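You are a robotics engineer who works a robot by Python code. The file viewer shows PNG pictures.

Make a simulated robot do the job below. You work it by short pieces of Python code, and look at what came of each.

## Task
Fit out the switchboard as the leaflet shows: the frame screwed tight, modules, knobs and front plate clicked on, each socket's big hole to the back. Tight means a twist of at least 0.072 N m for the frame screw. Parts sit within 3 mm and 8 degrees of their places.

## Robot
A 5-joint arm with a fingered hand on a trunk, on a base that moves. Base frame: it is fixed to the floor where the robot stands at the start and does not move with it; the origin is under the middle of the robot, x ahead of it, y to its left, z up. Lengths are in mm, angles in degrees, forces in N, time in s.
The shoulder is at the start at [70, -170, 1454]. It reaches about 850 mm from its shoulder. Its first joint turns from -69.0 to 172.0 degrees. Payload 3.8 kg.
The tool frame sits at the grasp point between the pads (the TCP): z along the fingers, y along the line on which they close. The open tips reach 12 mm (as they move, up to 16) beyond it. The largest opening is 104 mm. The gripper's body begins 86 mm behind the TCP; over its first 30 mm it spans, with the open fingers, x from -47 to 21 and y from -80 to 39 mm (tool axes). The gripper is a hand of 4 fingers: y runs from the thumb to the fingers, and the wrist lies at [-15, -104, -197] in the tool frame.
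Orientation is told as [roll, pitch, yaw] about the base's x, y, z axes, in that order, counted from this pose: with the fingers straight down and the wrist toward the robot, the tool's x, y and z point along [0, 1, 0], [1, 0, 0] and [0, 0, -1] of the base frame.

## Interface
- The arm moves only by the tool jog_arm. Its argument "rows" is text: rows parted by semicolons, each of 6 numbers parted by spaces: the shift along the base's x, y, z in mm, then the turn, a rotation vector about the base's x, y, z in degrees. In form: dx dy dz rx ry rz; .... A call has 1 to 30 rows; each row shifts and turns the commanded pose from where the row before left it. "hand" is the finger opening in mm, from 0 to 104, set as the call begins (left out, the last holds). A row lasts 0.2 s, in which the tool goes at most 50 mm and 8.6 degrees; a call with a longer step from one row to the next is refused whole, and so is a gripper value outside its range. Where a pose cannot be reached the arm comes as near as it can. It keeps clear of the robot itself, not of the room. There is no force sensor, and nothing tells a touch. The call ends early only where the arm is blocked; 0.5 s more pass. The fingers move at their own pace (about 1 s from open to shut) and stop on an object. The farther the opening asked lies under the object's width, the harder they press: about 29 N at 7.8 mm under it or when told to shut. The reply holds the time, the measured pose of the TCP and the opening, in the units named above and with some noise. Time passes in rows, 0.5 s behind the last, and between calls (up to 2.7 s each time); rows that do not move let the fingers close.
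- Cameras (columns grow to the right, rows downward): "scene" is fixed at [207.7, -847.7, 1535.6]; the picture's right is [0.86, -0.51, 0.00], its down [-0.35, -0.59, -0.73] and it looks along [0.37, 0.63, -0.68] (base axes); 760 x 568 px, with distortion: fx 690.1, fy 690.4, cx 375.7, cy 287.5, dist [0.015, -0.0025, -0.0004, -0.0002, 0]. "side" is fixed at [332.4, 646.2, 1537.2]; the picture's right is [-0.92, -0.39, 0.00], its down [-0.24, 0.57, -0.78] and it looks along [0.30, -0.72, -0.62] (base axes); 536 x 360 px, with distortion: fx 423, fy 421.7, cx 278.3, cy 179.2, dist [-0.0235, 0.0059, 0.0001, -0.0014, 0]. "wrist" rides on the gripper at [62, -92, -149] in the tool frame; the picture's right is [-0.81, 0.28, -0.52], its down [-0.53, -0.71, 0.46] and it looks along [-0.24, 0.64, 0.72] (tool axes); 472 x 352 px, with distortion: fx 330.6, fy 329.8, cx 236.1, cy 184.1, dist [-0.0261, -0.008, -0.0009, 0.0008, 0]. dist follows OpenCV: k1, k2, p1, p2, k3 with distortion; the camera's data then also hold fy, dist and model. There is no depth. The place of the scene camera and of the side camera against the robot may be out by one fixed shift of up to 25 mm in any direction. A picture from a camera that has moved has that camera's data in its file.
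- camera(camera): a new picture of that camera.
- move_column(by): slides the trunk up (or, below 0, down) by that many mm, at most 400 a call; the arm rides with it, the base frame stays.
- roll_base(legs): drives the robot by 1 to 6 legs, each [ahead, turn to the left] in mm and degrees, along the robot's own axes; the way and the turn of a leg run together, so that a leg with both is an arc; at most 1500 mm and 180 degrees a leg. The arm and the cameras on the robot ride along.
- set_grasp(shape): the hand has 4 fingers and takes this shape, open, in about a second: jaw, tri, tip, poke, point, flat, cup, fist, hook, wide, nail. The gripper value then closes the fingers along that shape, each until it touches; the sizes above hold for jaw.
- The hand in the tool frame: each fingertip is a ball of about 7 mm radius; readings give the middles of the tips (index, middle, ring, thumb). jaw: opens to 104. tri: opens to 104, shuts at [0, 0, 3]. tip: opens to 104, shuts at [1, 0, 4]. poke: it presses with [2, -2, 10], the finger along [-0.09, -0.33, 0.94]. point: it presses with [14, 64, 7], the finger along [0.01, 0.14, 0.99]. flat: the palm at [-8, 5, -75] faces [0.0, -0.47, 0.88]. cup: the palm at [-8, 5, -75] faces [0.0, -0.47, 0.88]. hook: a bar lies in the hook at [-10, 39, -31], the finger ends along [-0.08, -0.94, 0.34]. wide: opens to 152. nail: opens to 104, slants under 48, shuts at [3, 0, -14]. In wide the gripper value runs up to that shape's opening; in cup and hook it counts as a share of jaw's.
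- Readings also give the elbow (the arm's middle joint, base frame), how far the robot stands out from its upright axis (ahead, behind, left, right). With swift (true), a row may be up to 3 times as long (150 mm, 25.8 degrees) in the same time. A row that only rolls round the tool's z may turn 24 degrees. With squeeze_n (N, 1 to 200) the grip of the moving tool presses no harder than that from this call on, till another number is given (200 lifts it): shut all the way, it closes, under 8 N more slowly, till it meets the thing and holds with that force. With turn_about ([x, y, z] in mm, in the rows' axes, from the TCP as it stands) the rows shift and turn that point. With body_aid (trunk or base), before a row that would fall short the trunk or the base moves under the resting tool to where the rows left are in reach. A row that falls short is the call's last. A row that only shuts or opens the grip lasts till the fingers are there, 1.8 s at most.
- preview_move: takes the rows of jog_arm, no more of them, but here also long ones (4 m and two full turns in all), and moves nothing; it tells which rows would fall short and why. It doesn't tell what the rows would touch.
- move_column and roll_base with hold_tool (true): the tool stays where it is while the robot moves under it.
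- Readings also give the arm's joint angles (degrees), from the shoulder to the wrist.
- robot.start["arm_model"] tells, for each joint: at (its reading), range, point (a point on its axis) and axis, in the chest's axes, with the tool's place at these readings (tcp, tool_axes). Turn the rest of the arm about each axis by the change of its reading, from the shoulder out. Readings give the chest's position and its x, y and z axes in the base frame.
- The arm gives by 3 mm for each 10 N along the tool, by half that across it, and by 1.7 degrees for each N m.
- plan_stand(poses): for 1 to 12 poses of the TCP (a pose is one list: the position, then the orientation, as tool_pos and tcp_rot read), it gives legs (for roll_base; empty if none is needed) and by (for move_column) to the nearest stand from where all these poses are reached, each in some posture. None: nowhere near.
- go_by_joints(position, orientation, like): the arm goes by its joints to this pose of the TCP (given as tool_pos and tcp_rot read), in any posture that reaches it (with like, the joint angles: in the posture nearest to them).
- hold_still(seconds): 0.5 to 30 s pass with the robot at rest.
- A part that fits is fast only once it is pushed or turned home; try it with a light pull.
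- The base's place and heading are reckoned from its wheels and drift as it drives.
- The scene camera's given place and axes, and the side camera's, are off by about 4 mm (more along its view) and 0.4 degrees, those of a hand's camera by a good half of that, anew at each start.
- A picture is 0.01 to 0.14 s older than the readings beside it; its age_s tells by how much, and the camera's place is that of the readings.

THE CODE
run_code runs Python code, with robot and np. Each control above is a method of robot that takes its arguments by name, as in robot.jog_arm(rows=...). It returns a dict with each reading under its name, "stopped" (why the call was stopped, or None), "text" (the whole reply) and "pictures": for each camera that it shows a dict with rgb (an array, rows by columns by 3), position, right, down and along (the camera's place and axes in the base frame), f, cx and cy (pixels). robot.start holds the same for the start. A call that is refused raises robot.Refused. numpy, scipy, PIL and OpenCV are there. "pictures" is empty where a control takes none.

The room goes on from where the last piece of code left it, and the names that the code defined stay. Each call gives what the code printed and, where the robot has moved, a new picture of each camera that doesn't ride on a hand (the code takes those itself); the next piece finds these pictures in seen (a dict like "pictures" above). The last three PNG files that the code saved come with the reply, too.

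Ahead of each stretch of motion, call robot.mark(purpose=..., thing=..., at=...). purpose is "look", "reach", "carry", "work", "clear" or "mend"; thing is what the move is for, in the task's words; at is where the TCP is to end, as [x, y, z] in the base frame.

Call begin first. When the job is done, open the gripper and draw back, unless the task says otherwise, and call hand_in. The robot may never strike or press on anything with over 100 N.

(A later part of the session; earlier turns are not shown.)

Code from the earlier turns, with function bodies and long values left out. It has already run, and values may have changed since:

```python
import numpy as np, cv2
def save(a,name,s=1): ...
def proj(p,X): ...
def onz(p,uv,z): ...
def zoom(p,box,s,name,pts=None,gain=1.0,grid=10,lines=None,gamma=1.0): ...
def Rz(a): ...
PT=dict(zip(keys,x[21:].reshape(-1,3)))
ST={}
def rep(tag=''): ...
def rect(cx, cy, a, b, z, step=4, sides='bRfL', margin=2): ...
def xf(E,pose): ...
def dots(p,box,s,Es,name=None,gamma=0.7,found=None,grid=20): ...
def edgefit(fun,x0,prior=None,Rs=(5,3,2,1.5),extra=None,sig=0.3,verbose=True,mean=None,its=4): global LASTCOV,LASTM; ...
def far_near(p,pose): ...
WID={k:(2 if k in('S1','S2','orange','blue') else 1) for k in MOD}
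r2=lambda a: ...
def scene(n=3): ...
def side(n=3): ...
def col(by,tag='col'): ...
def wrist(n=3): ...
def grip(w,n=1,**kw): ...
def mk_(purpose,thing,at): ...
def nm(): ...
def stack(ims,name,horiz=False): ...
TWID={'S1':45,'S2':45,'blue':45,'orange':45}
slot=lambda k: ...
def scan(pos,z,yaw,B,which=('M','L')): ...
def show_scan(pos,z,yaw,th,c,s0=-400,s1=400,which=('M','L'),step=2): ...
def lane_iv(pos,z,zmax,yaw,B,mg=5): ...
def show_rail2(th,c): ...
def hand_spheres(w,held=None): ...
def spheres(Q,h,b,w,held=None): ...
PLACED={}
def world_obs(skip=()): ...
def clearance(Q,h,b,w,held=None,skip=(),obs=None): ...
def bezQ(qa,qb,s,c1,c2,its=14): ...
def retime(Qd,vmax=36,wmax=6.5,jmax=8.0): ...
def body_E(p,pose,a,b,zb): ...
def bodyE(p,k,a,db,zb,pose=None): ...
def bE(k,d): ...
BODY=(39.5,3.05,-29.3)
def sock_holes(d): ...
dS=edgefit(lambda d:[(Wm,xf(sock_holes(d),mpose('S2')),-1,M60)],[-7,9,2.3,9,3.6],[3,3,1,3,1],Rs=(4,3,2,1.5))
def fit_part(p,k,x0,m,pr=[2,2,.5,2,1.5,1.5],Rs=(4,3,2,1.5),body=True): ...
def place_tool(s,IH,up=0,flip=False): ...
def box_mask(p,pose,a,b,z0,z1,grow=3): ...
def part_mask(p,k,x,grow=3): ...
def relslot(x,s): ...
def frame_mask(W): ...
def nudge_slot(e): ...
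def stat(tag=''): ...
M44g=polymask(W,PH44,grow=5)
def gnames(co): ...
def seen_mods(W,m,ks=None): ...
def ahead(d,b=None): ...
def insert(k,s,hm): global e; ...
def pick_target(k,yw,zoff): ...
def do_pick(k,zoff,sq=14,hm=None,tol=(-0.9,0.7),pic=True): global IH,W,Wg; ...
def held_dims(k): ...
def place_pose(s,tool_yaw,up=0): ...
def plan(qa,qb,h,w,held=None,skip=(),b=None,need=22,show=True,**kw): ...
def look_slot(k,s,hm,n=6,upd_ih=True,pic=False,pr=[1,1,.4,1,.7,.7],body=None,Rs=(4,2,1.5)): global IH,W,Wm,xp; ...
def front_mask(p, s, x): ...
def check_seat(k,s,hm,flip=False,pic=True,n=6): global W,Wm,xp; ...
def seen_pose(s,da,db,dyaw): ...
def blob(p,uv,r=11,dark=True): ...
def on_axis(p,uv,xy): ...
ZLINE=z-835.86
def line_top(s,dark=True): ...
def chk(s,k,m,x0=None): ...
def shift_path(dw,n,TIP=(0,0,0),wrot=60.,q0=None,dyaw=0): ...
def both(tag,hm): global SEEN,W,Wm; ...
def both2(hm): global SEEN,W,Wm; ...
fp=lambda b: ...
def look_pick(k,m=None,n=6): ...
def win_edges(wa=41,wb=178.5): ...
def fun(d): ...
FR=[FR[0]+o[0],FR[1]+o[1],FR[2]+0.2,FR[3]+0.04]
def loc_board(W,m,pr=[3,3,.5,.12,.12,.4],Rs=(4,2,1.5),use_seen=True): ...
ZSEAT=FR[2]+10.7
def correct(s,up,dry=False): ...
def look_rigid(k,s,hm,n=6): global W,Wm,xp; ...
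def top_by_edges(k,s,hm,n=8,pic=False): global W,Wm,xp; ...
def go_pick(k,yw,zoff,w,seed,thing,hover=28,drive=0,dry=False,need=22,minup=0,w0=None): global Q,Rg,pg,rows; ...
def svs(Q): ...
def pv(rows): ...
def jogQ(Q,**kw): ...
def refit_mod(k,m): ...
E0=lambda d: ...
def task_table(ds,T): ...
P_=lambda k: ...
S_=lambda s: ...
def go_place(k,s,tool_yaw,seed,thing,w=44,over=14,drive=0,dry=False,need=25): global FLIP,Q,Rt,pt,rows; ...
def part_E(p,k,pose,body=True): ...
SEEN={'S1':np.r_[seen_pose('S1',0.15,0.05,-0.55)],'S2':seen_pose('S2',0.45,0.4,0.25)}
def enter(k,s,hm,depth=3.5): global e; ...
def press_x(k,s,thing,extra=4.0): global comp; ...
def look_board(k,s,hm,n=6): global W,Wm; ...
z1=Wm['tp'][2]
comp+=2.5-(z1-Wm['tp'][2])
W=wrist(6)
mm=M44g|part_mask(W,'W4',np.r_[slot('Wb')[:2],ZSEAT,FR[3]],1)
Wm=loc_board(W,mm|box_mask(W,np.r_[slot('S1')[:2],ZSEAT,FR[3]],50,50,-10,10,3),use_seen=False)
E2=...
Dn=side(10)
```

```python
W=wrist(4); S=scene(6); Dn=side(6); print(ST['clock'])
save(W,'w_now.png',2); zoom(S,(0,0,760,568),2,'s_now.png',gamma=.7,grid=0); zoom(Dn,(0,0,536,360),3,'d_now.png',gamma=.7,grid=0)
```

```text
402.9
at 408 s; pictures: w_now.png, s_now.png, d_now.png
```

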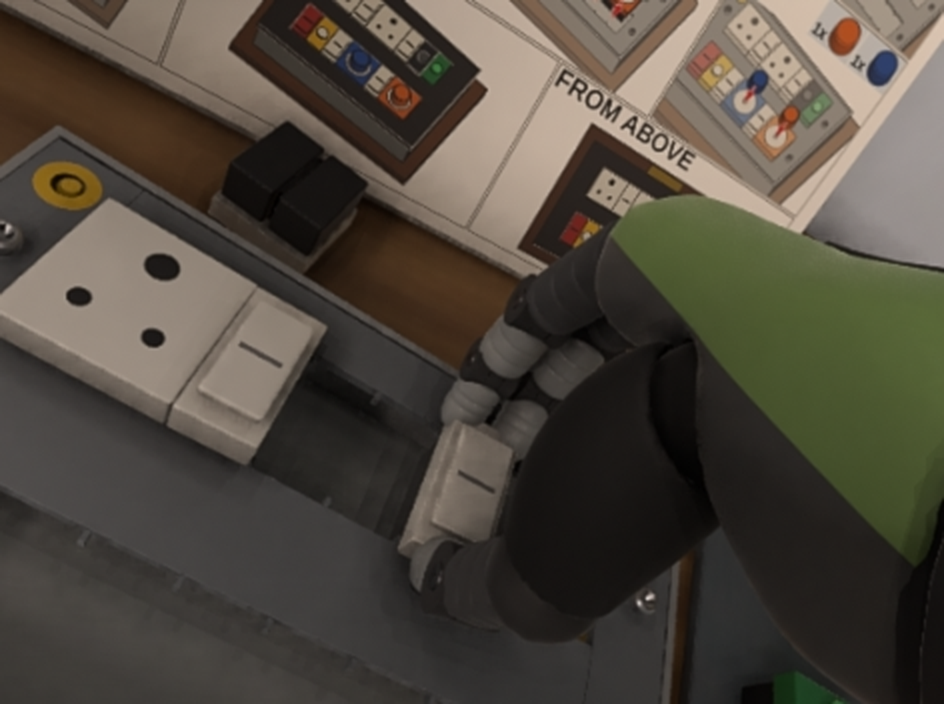

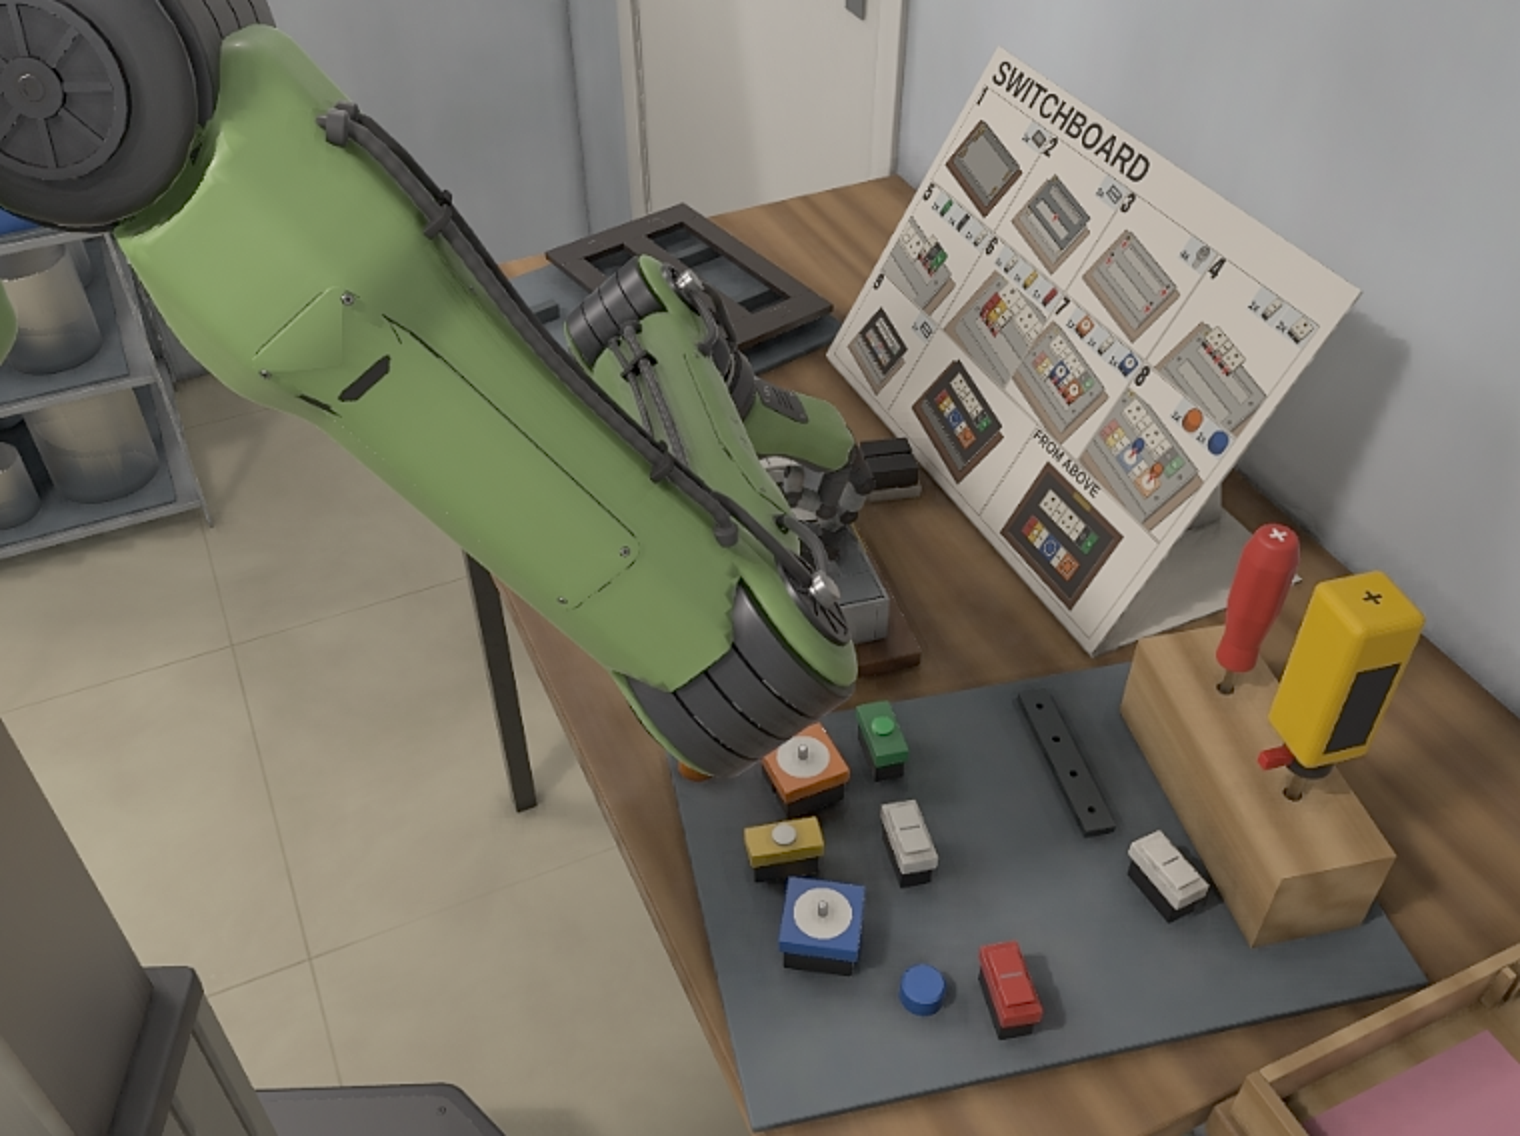

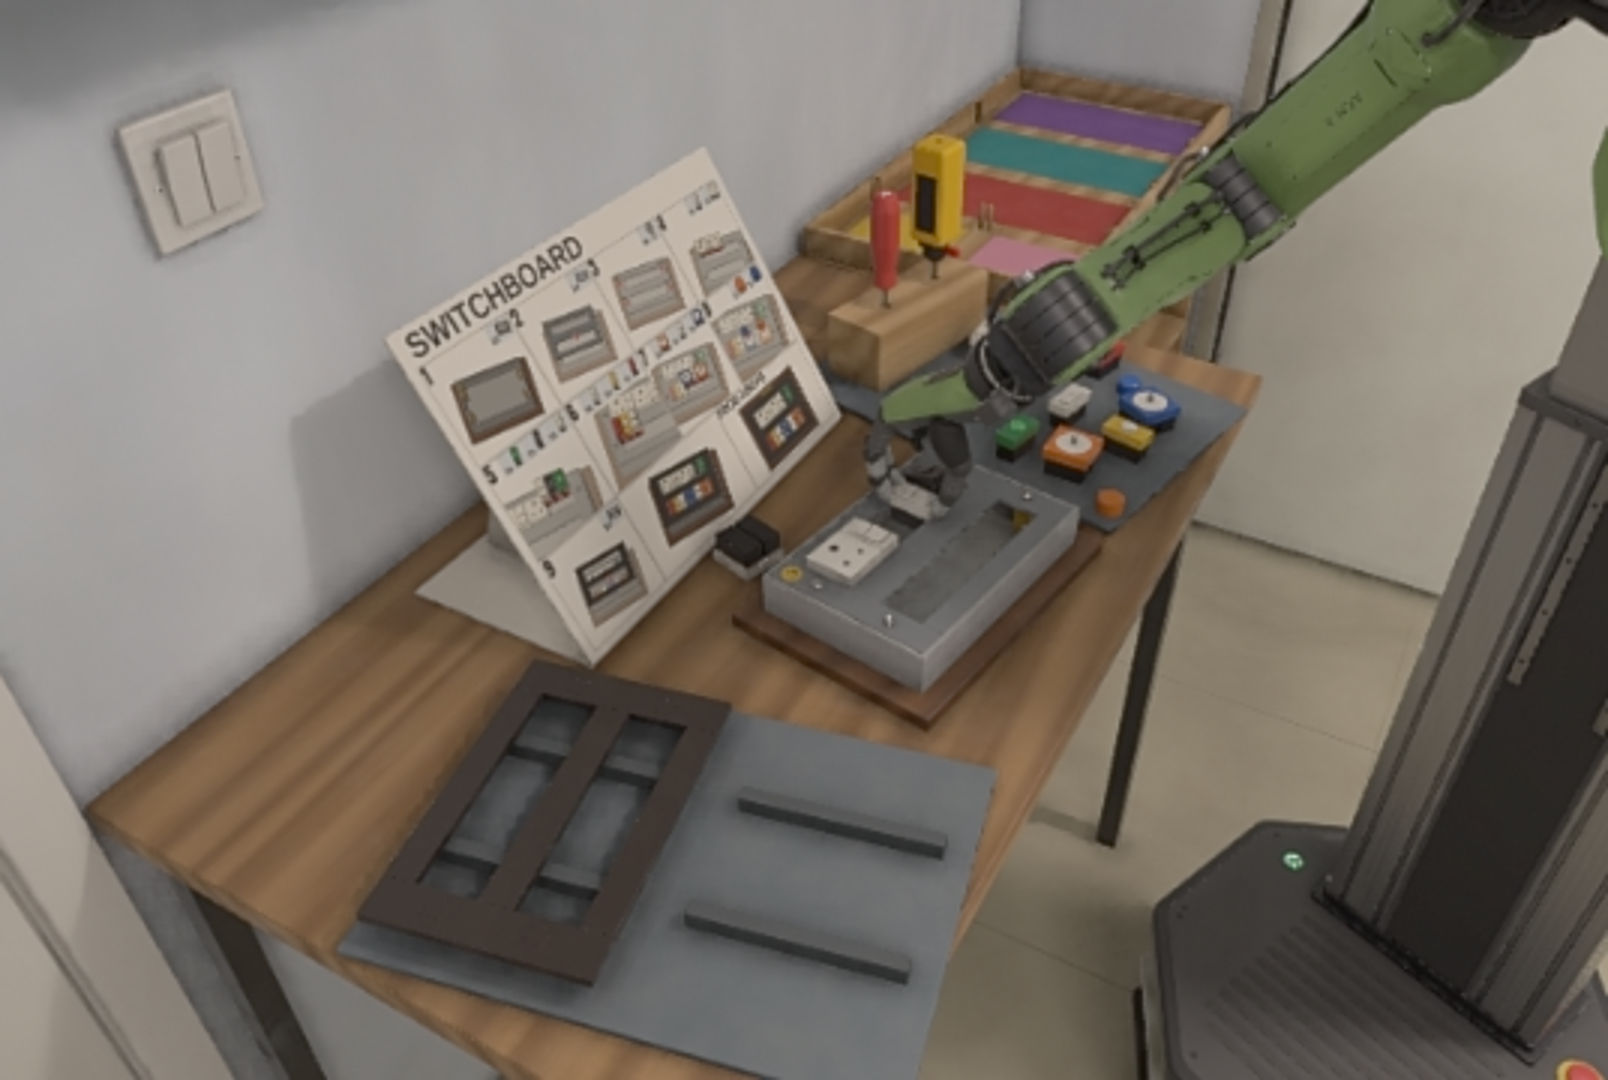

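```python
import time
ps=scene(5); pd=side(5); pw=wrist(5)
save(ps,'a.png',2); save(pd,'b.png',3); save(pw,'c.png',3)
rep(); print(ST['text'] if 'text' in ST else ST)
```

```text
t 402.9 tcp [622.7, -194.2, 864.3] [1.8, -0.5, -14.9] gap 38.3 q [-14.8  38.9 113.4 -92.2  89.6] h 1328.1 base [  75.6 -304.3   61.6] model err [ 1.7 -0.7 -0.5] [0.0, -0.02, 0.03] 
clock: 402.9
tool_pos: [622.7, -194.2, 864.3]
tcp_rot: [1.8, -0.5, -14.9]
finger_gap: 38.3
shape: tri
fingertips: [[8.5, 24.8, 3.7], [-8.7, 26.4, 3.2], [-25.3, -4.2, -66.4], [0.8, -23.2, 1.3]]
joint angles: [-14.8, 38.9, 0.0, 113.4, 0.0, -92.2, 89.6]
elbow: [425.7, -456.4, 1066.6]
trunk travel left (down, up): [-781.0, 159.0]
robot x, y, heading: [81.1, -304.4, 61.7]
stands out: [402.0, 272.0, 309.0, 492.0]
chest position: [75.6, -304.3, 1328.1]
chest axes: [[0.4752, 0.8799, 0.0017], [-0.8799, 0.4752, -0.0005], [-0.0012, -0.0012, 1.0]]
at 408 s; pictures: a.png, b.png, c.png
```

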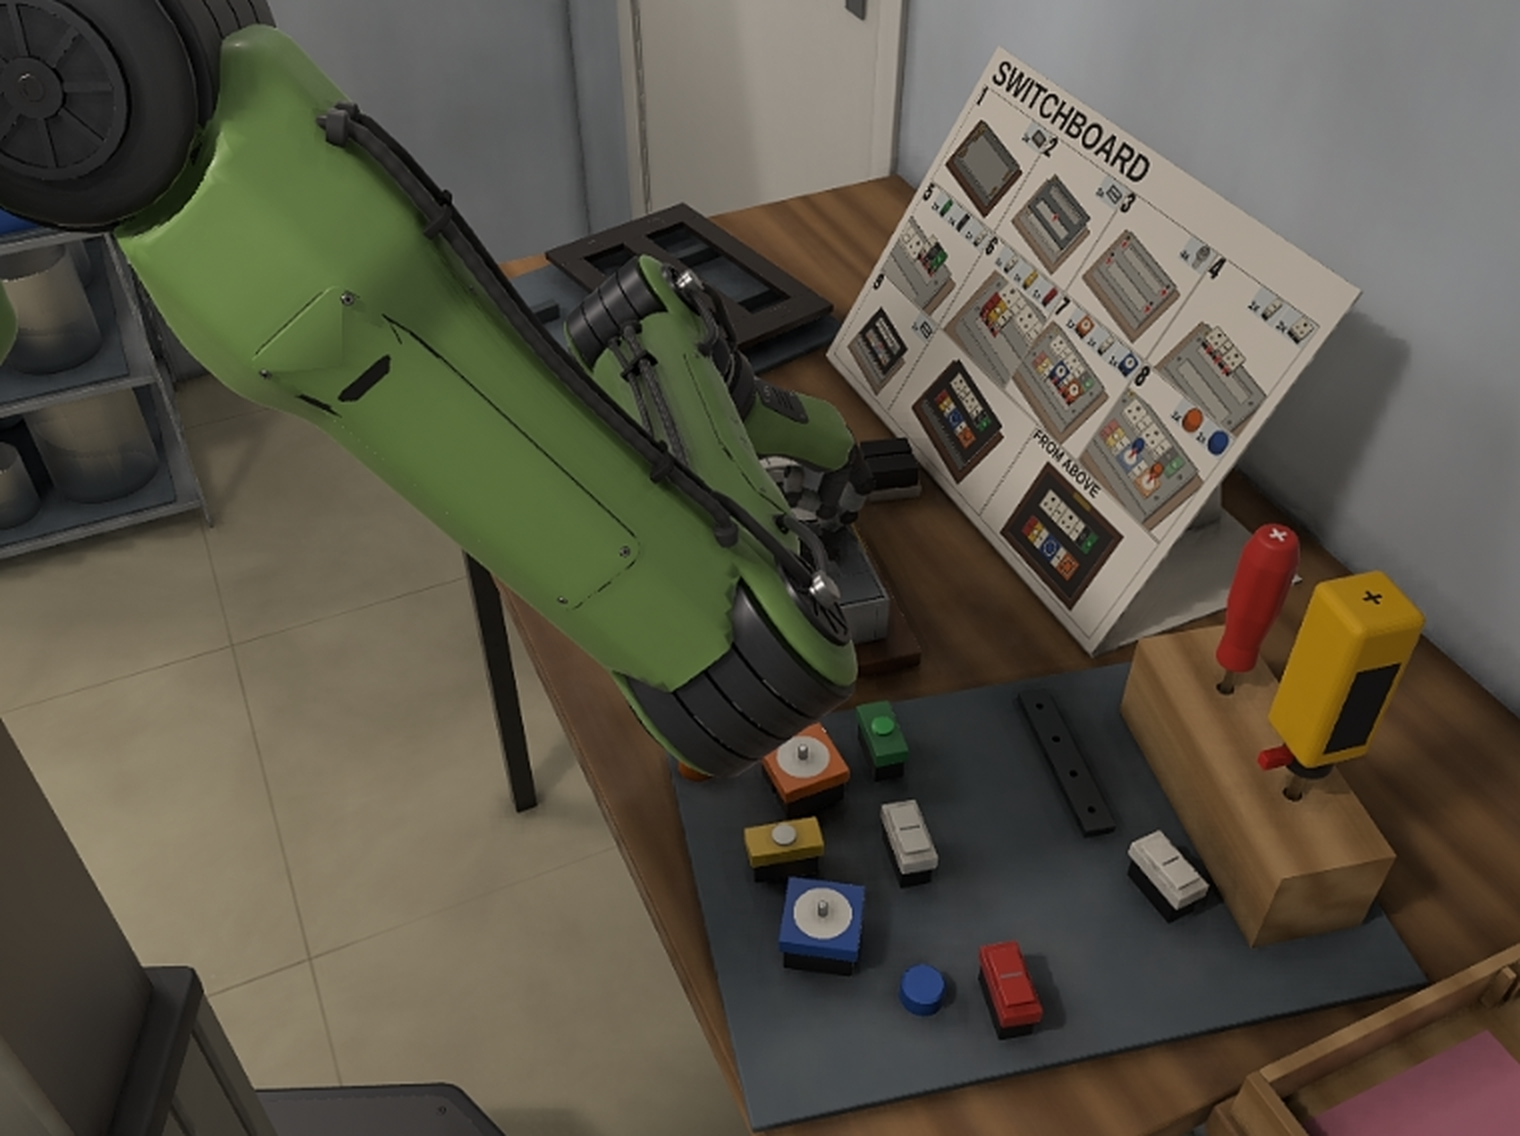

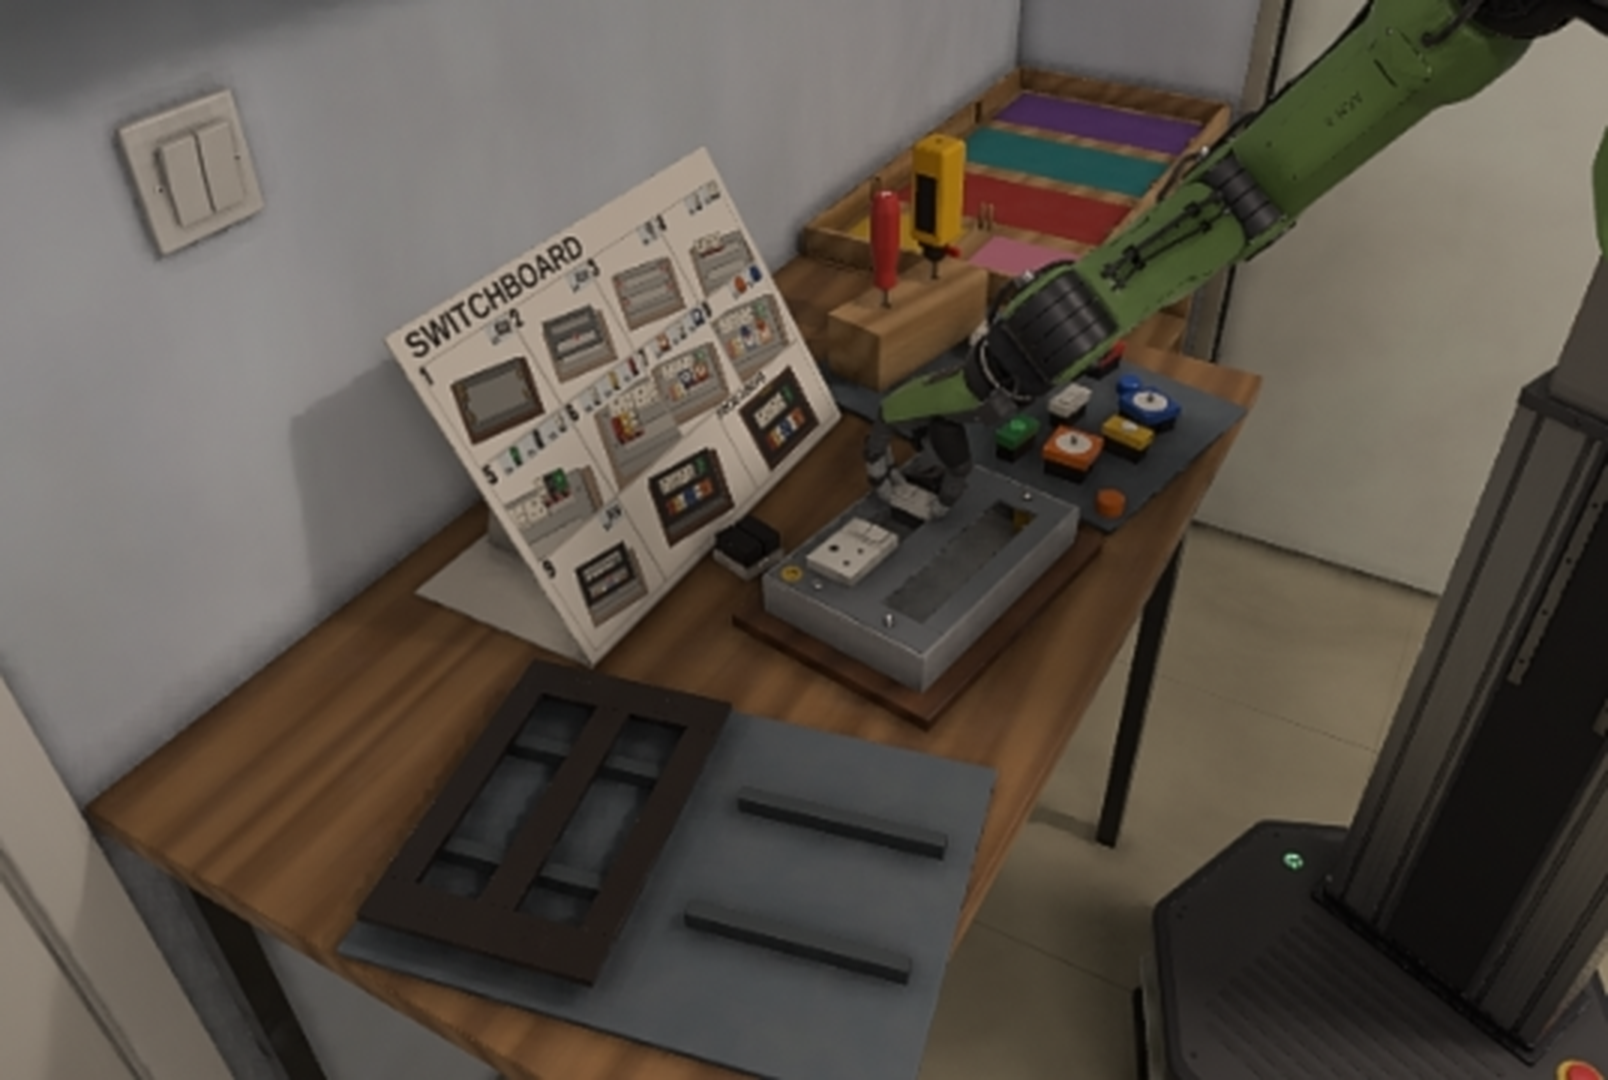

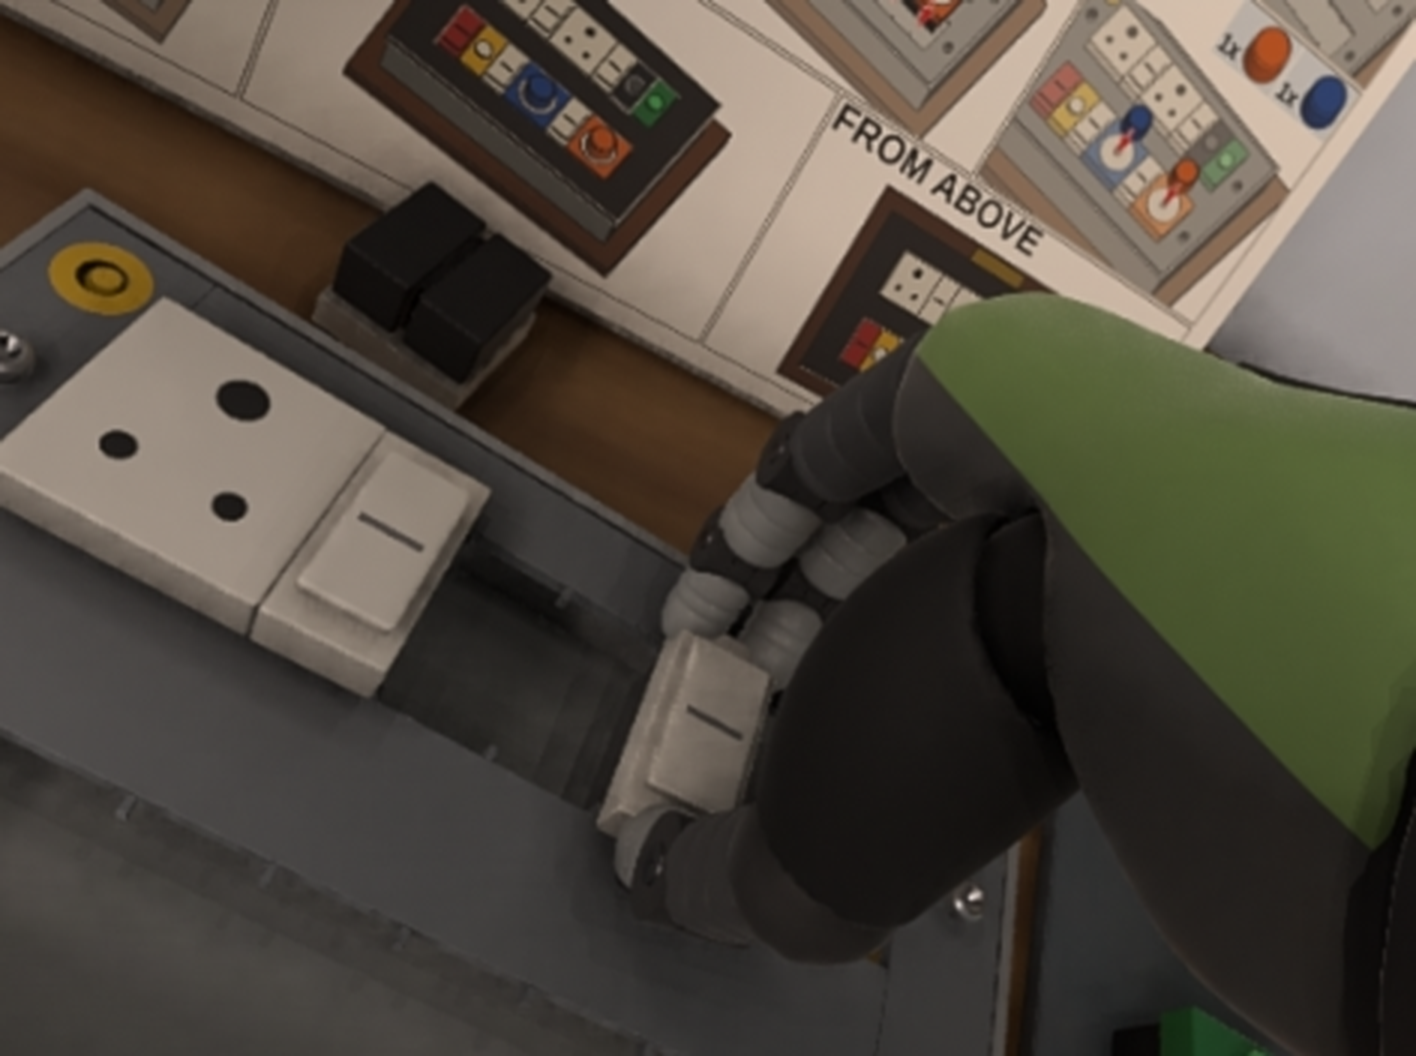

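```python
stack([zoom(ps,(420,205,480,265),10,None,gamma=.5),zoom(pd,(225,160,275,210),12,None,gamma=.5),zoom(pw,(95,50,195,150),6,None,gamma=.5)],'a.png',True)
print(dS, BODY, ZLINE, TWID, WID)
```

```text
[-8.9  9.3  2.6 11.3  4.4] (39.5, 3.05, -29.3) 3.431883045950485 {'S1': 45, 'S2': 45, 'blue': 45, 'orange': 45} {'S1': 2, 'S2': 2, 'green': 1, 'W1': 1, 'W2': 1, 'W3': 1, 'W4': 1, 'black': 1, 'red': 1, 'yellow': 1, 'orange': 2, 'blue': 2}
at 408 s; pictures: a.png
```

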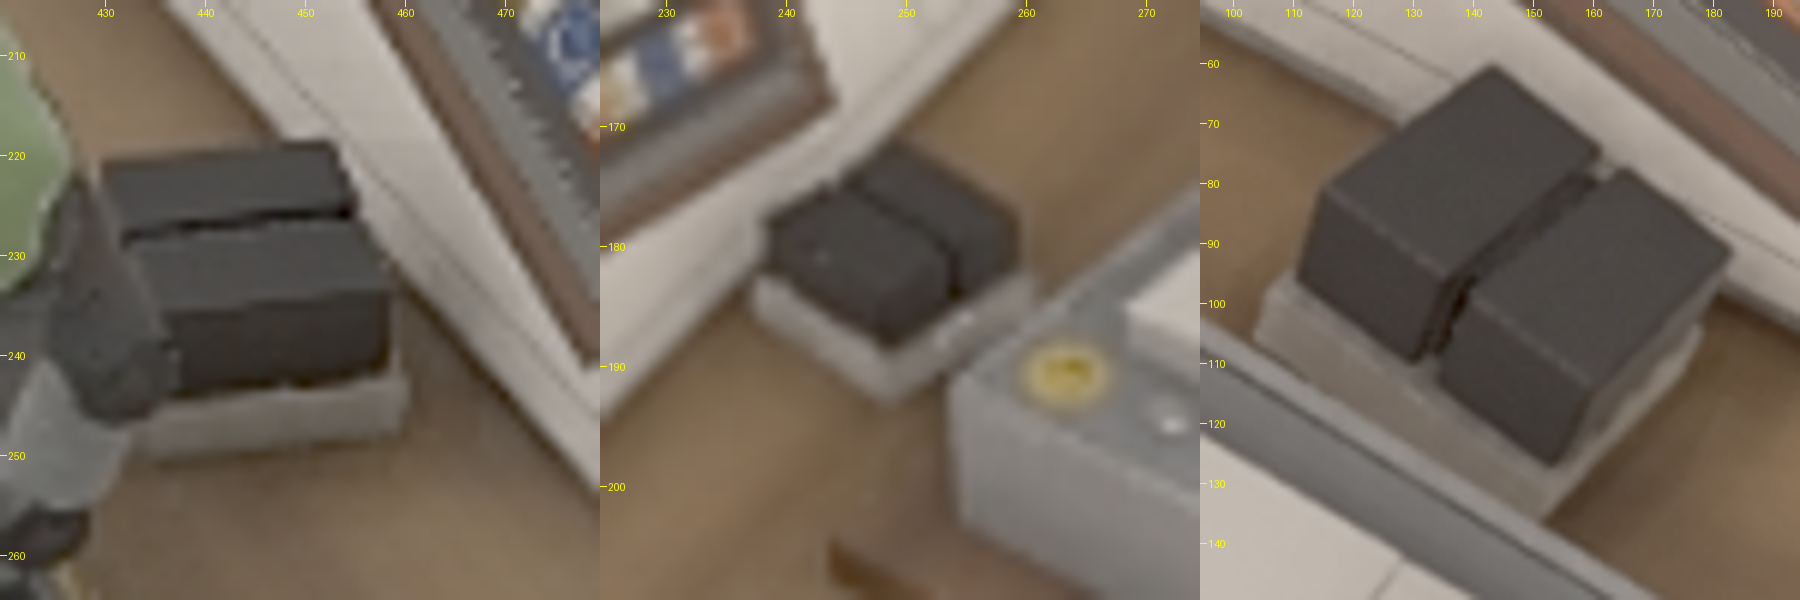

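```python
PLACED.pop('S1',None); SEEN.pop('S1',None)
W=pw; Wm=loc_board(W,M44g|part_mask(W,'W4',np.r_[slot('Wb')[:2],ZSEAT,FR[3]]))
cw=[(143,60.5),(183,91.5),(159,113.5),(115.5,81)]; cs=[(453,218.5),(458.5,233.5),None,(429.5,220.5)]; cd=[(237.5,177.5),(248.5,171.5),(259.5,177.5),(248.5,184)]
print('wrist',onz(Wm,cw,832.3)); print('scene',onz(ps,[c for c in cs if c],832.3)); print('side',onz(pd,cd,832.3))
c=onz(Wm,cw,832.3); x0=np.r_[c.mean(0),np.degrees(np.arctan2(*((c[0]+c[1]-c[2]-c[3])[[1,0]])))]
print(x0)
Eup=np.vstack([rect(0,0,39.5,41.95,0,2.5)])
def upE(p,x):
    far,near=far_near(p,x); return np.vstack([Eup,rect(0,0,45,44.36,-29.3,2.5,near),rect(0,0,39.5,41.95,-19.1,2.5,near)])
for p in (Wm,ps,pd):
    E=upE(p,x0); x=edgefit(lambda x:[(p,xf(E,x),0,None)],x0,[3,3,.2,5],Rs=(3,2,1.5)); print(x)
    if p is Wm: XU=x
stack([zoom(p,b,s,None,gamma=.5,pts=proj(p,xf(upE(p,XU),XU)[:,:3]),lines=[proj(p,np.array([PT['leaf_br']+(PT['leaf_bl']-PT['leaf_br'])*t for t in np.linspace(.3,.9,9)]))]) for p,b,s in ((ps,(420,205,480,265),10),(pd,(225,160,275,210),12),(Wm,(95,50,195,150),6))],'a.png',True)
```

```text
fit [(40, 36), (64, 64), (17, 11), (48, 38)]
[0.56, 0.34, 0.98, -0.01, -0.06, 0.1] tcp [ 623.8 -193.9  865.2] [  1.8  -0.6 -15.1]
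wrist [[ 779.7 -118.4  832.3]
 [ 764.8 -155.8  832.3]
 [ 730.4 -141.5  832.3]
 [ 744.4 -105.1  832.3]]
scene [[ 781.7 -123.9  832.3]
 [ 766.5 -160.7  832.3]
 [ 745.6 -108.5  832.3]]
side [[ 783.2 -113.6  832.3]
 [ 768.  -148.2  832.3]
 [ 729.9 -136.1  832.3]
 [ 744.6 -100.5  832.3]]
[ 754.8 -130.2  832.3  -21.7]
fit [(126, 82)]
[ 755.1 -130.4  832.2  -21.1]
fit [(111, 77)]
[ 754.4 -133.3  832.3  -18.9]
fit [(113, 91)]
[ 756.7 -127.4  832.3  -20.9]
at 408 s; pictures: a.png
```

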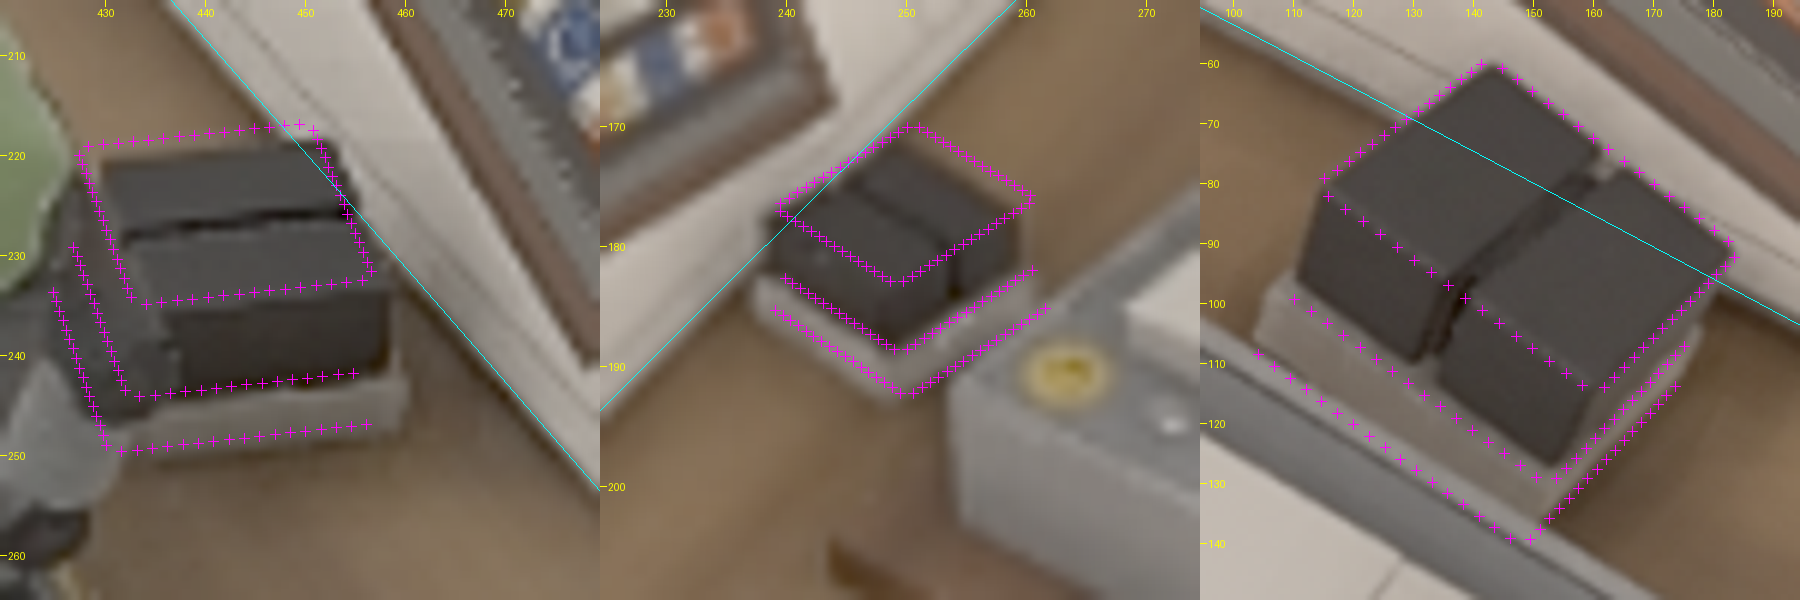

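```python
x0=np.array([757,-130.5,830.5,-21.]); Es=[upE(p,x0) for p in (Wm,ps,pd)]
XU=edgefit(lambda x:[(p,xf(E,x),0,None) for p,E in zip((Wm,ps,pd),Es)],x0,[5,5,5,5],Rs=(3,2,1.5)); print(XU,np.sqrt(np.diag(LASTCOV)))
stack([zoom(p,b,s,None,gamma=.5,pts=proj(p,xf(upE(p,XU),XU)[:,:3]),lines=[proj(p,np.array([PT['leaf_br']+(PT['leaf_bl']-PT['leaf_br'])*t for t in np.linspace(.3,.9,9)]))]) for p,b,s in ((ps,(420,205,480,265),10),(pd,(225,160,275,210),12),(Wm,(95,50,195,150),6))],'a.png',True)
zt=XU[2]-29.3
print('leaf bottom in wrist',onz(Wm,[(96,55),(123,69),(180,97),(194,104)],zt+1))
print('leaf bottom in scene',onz(ps,[(436,205),(448,218),(460,233),(479,253)],zt+1))
print(Rz(-FR[3])@(XU[:3]-FR[:3]))
```

```text
fit [(126, 78), (107, 82), (114, 95)]
[ 758.7 -130.8  829.   -20.3] [0.1 0.  0.1 0.2]
leaf bottom in wrist [[ 799.3  -80.9  800.7]
 [ 796.8 -105.6  800.7]
 [ 793.2 -161.3  800.7]
 [ 792.2 -176.1  800.7]]
leaf bottom in scene [[ 804.6  -43.7  800.7]
 [ 801.1  -85.5  800.7]
 [ 794.7 -129.7  800.7]
 [ 790.7 -187.9  800.7]]
[147.6  62.8 -24.3]
at 408 s; pictures: a.png
```

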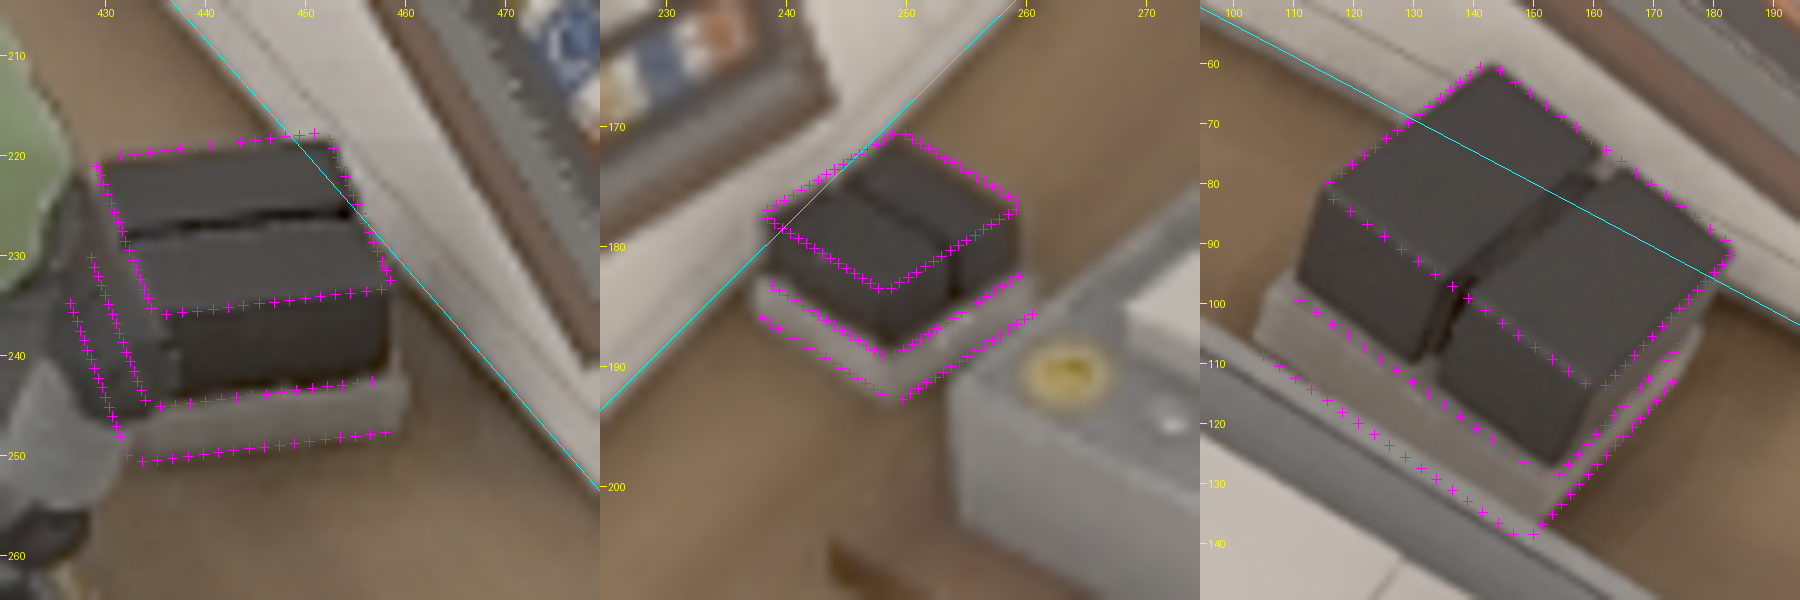

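```python
robot.mark(**mk_('work','white switch module (light pull)',Wm['tp']+[0,0,4]))
grip(0,1,squeeze_n=3); stat()
col(9.5); stat('pull')
look_board('W4','Wb',M44g); line_top('Wb')
stack([zoom(Wm,(60,120,300,340),5,None,gamma=.55)],'a.png')
```

```text
grip 0 gap 37.9 tips [[9.4, 27.1, 4.0], [-7.7, 26.4, 2.8], [-25.3, -4.2, -66.4], [0.3, -24.1, 3.4]] t 408.3
 t 408.3 z 865.6 rot [1.8, -0.5, -14.9] gap 37.9 tips [9.4, 27.1, 4.0] [-7.7, 26.4, 2.8] [0.3, -24.1, 3.4] trunk 159.0
pull t 409.1 z 867.0 rot [1.4, -0.3, -14.9] gap 34.0 tips [8.3, 24.5, 3.9] [-7.8, 25.2, 3.9] [0.1, -24.5, 3.1] trunk 149.0
fit [(36, 33), (63, 63), (18, 9), (48, 38)]
[-0.47, -0.57, 0.81, -0.04, -0.05, 0.11] tcp [ 625.2 -195.7  867.6] [  1.4  -0.3 -15.1]
tcp over frame 14.29
line [233.8, 243.33] 55 top 11.18 miss 0.75
at 409 s; pictures: scene, side, a.png
```

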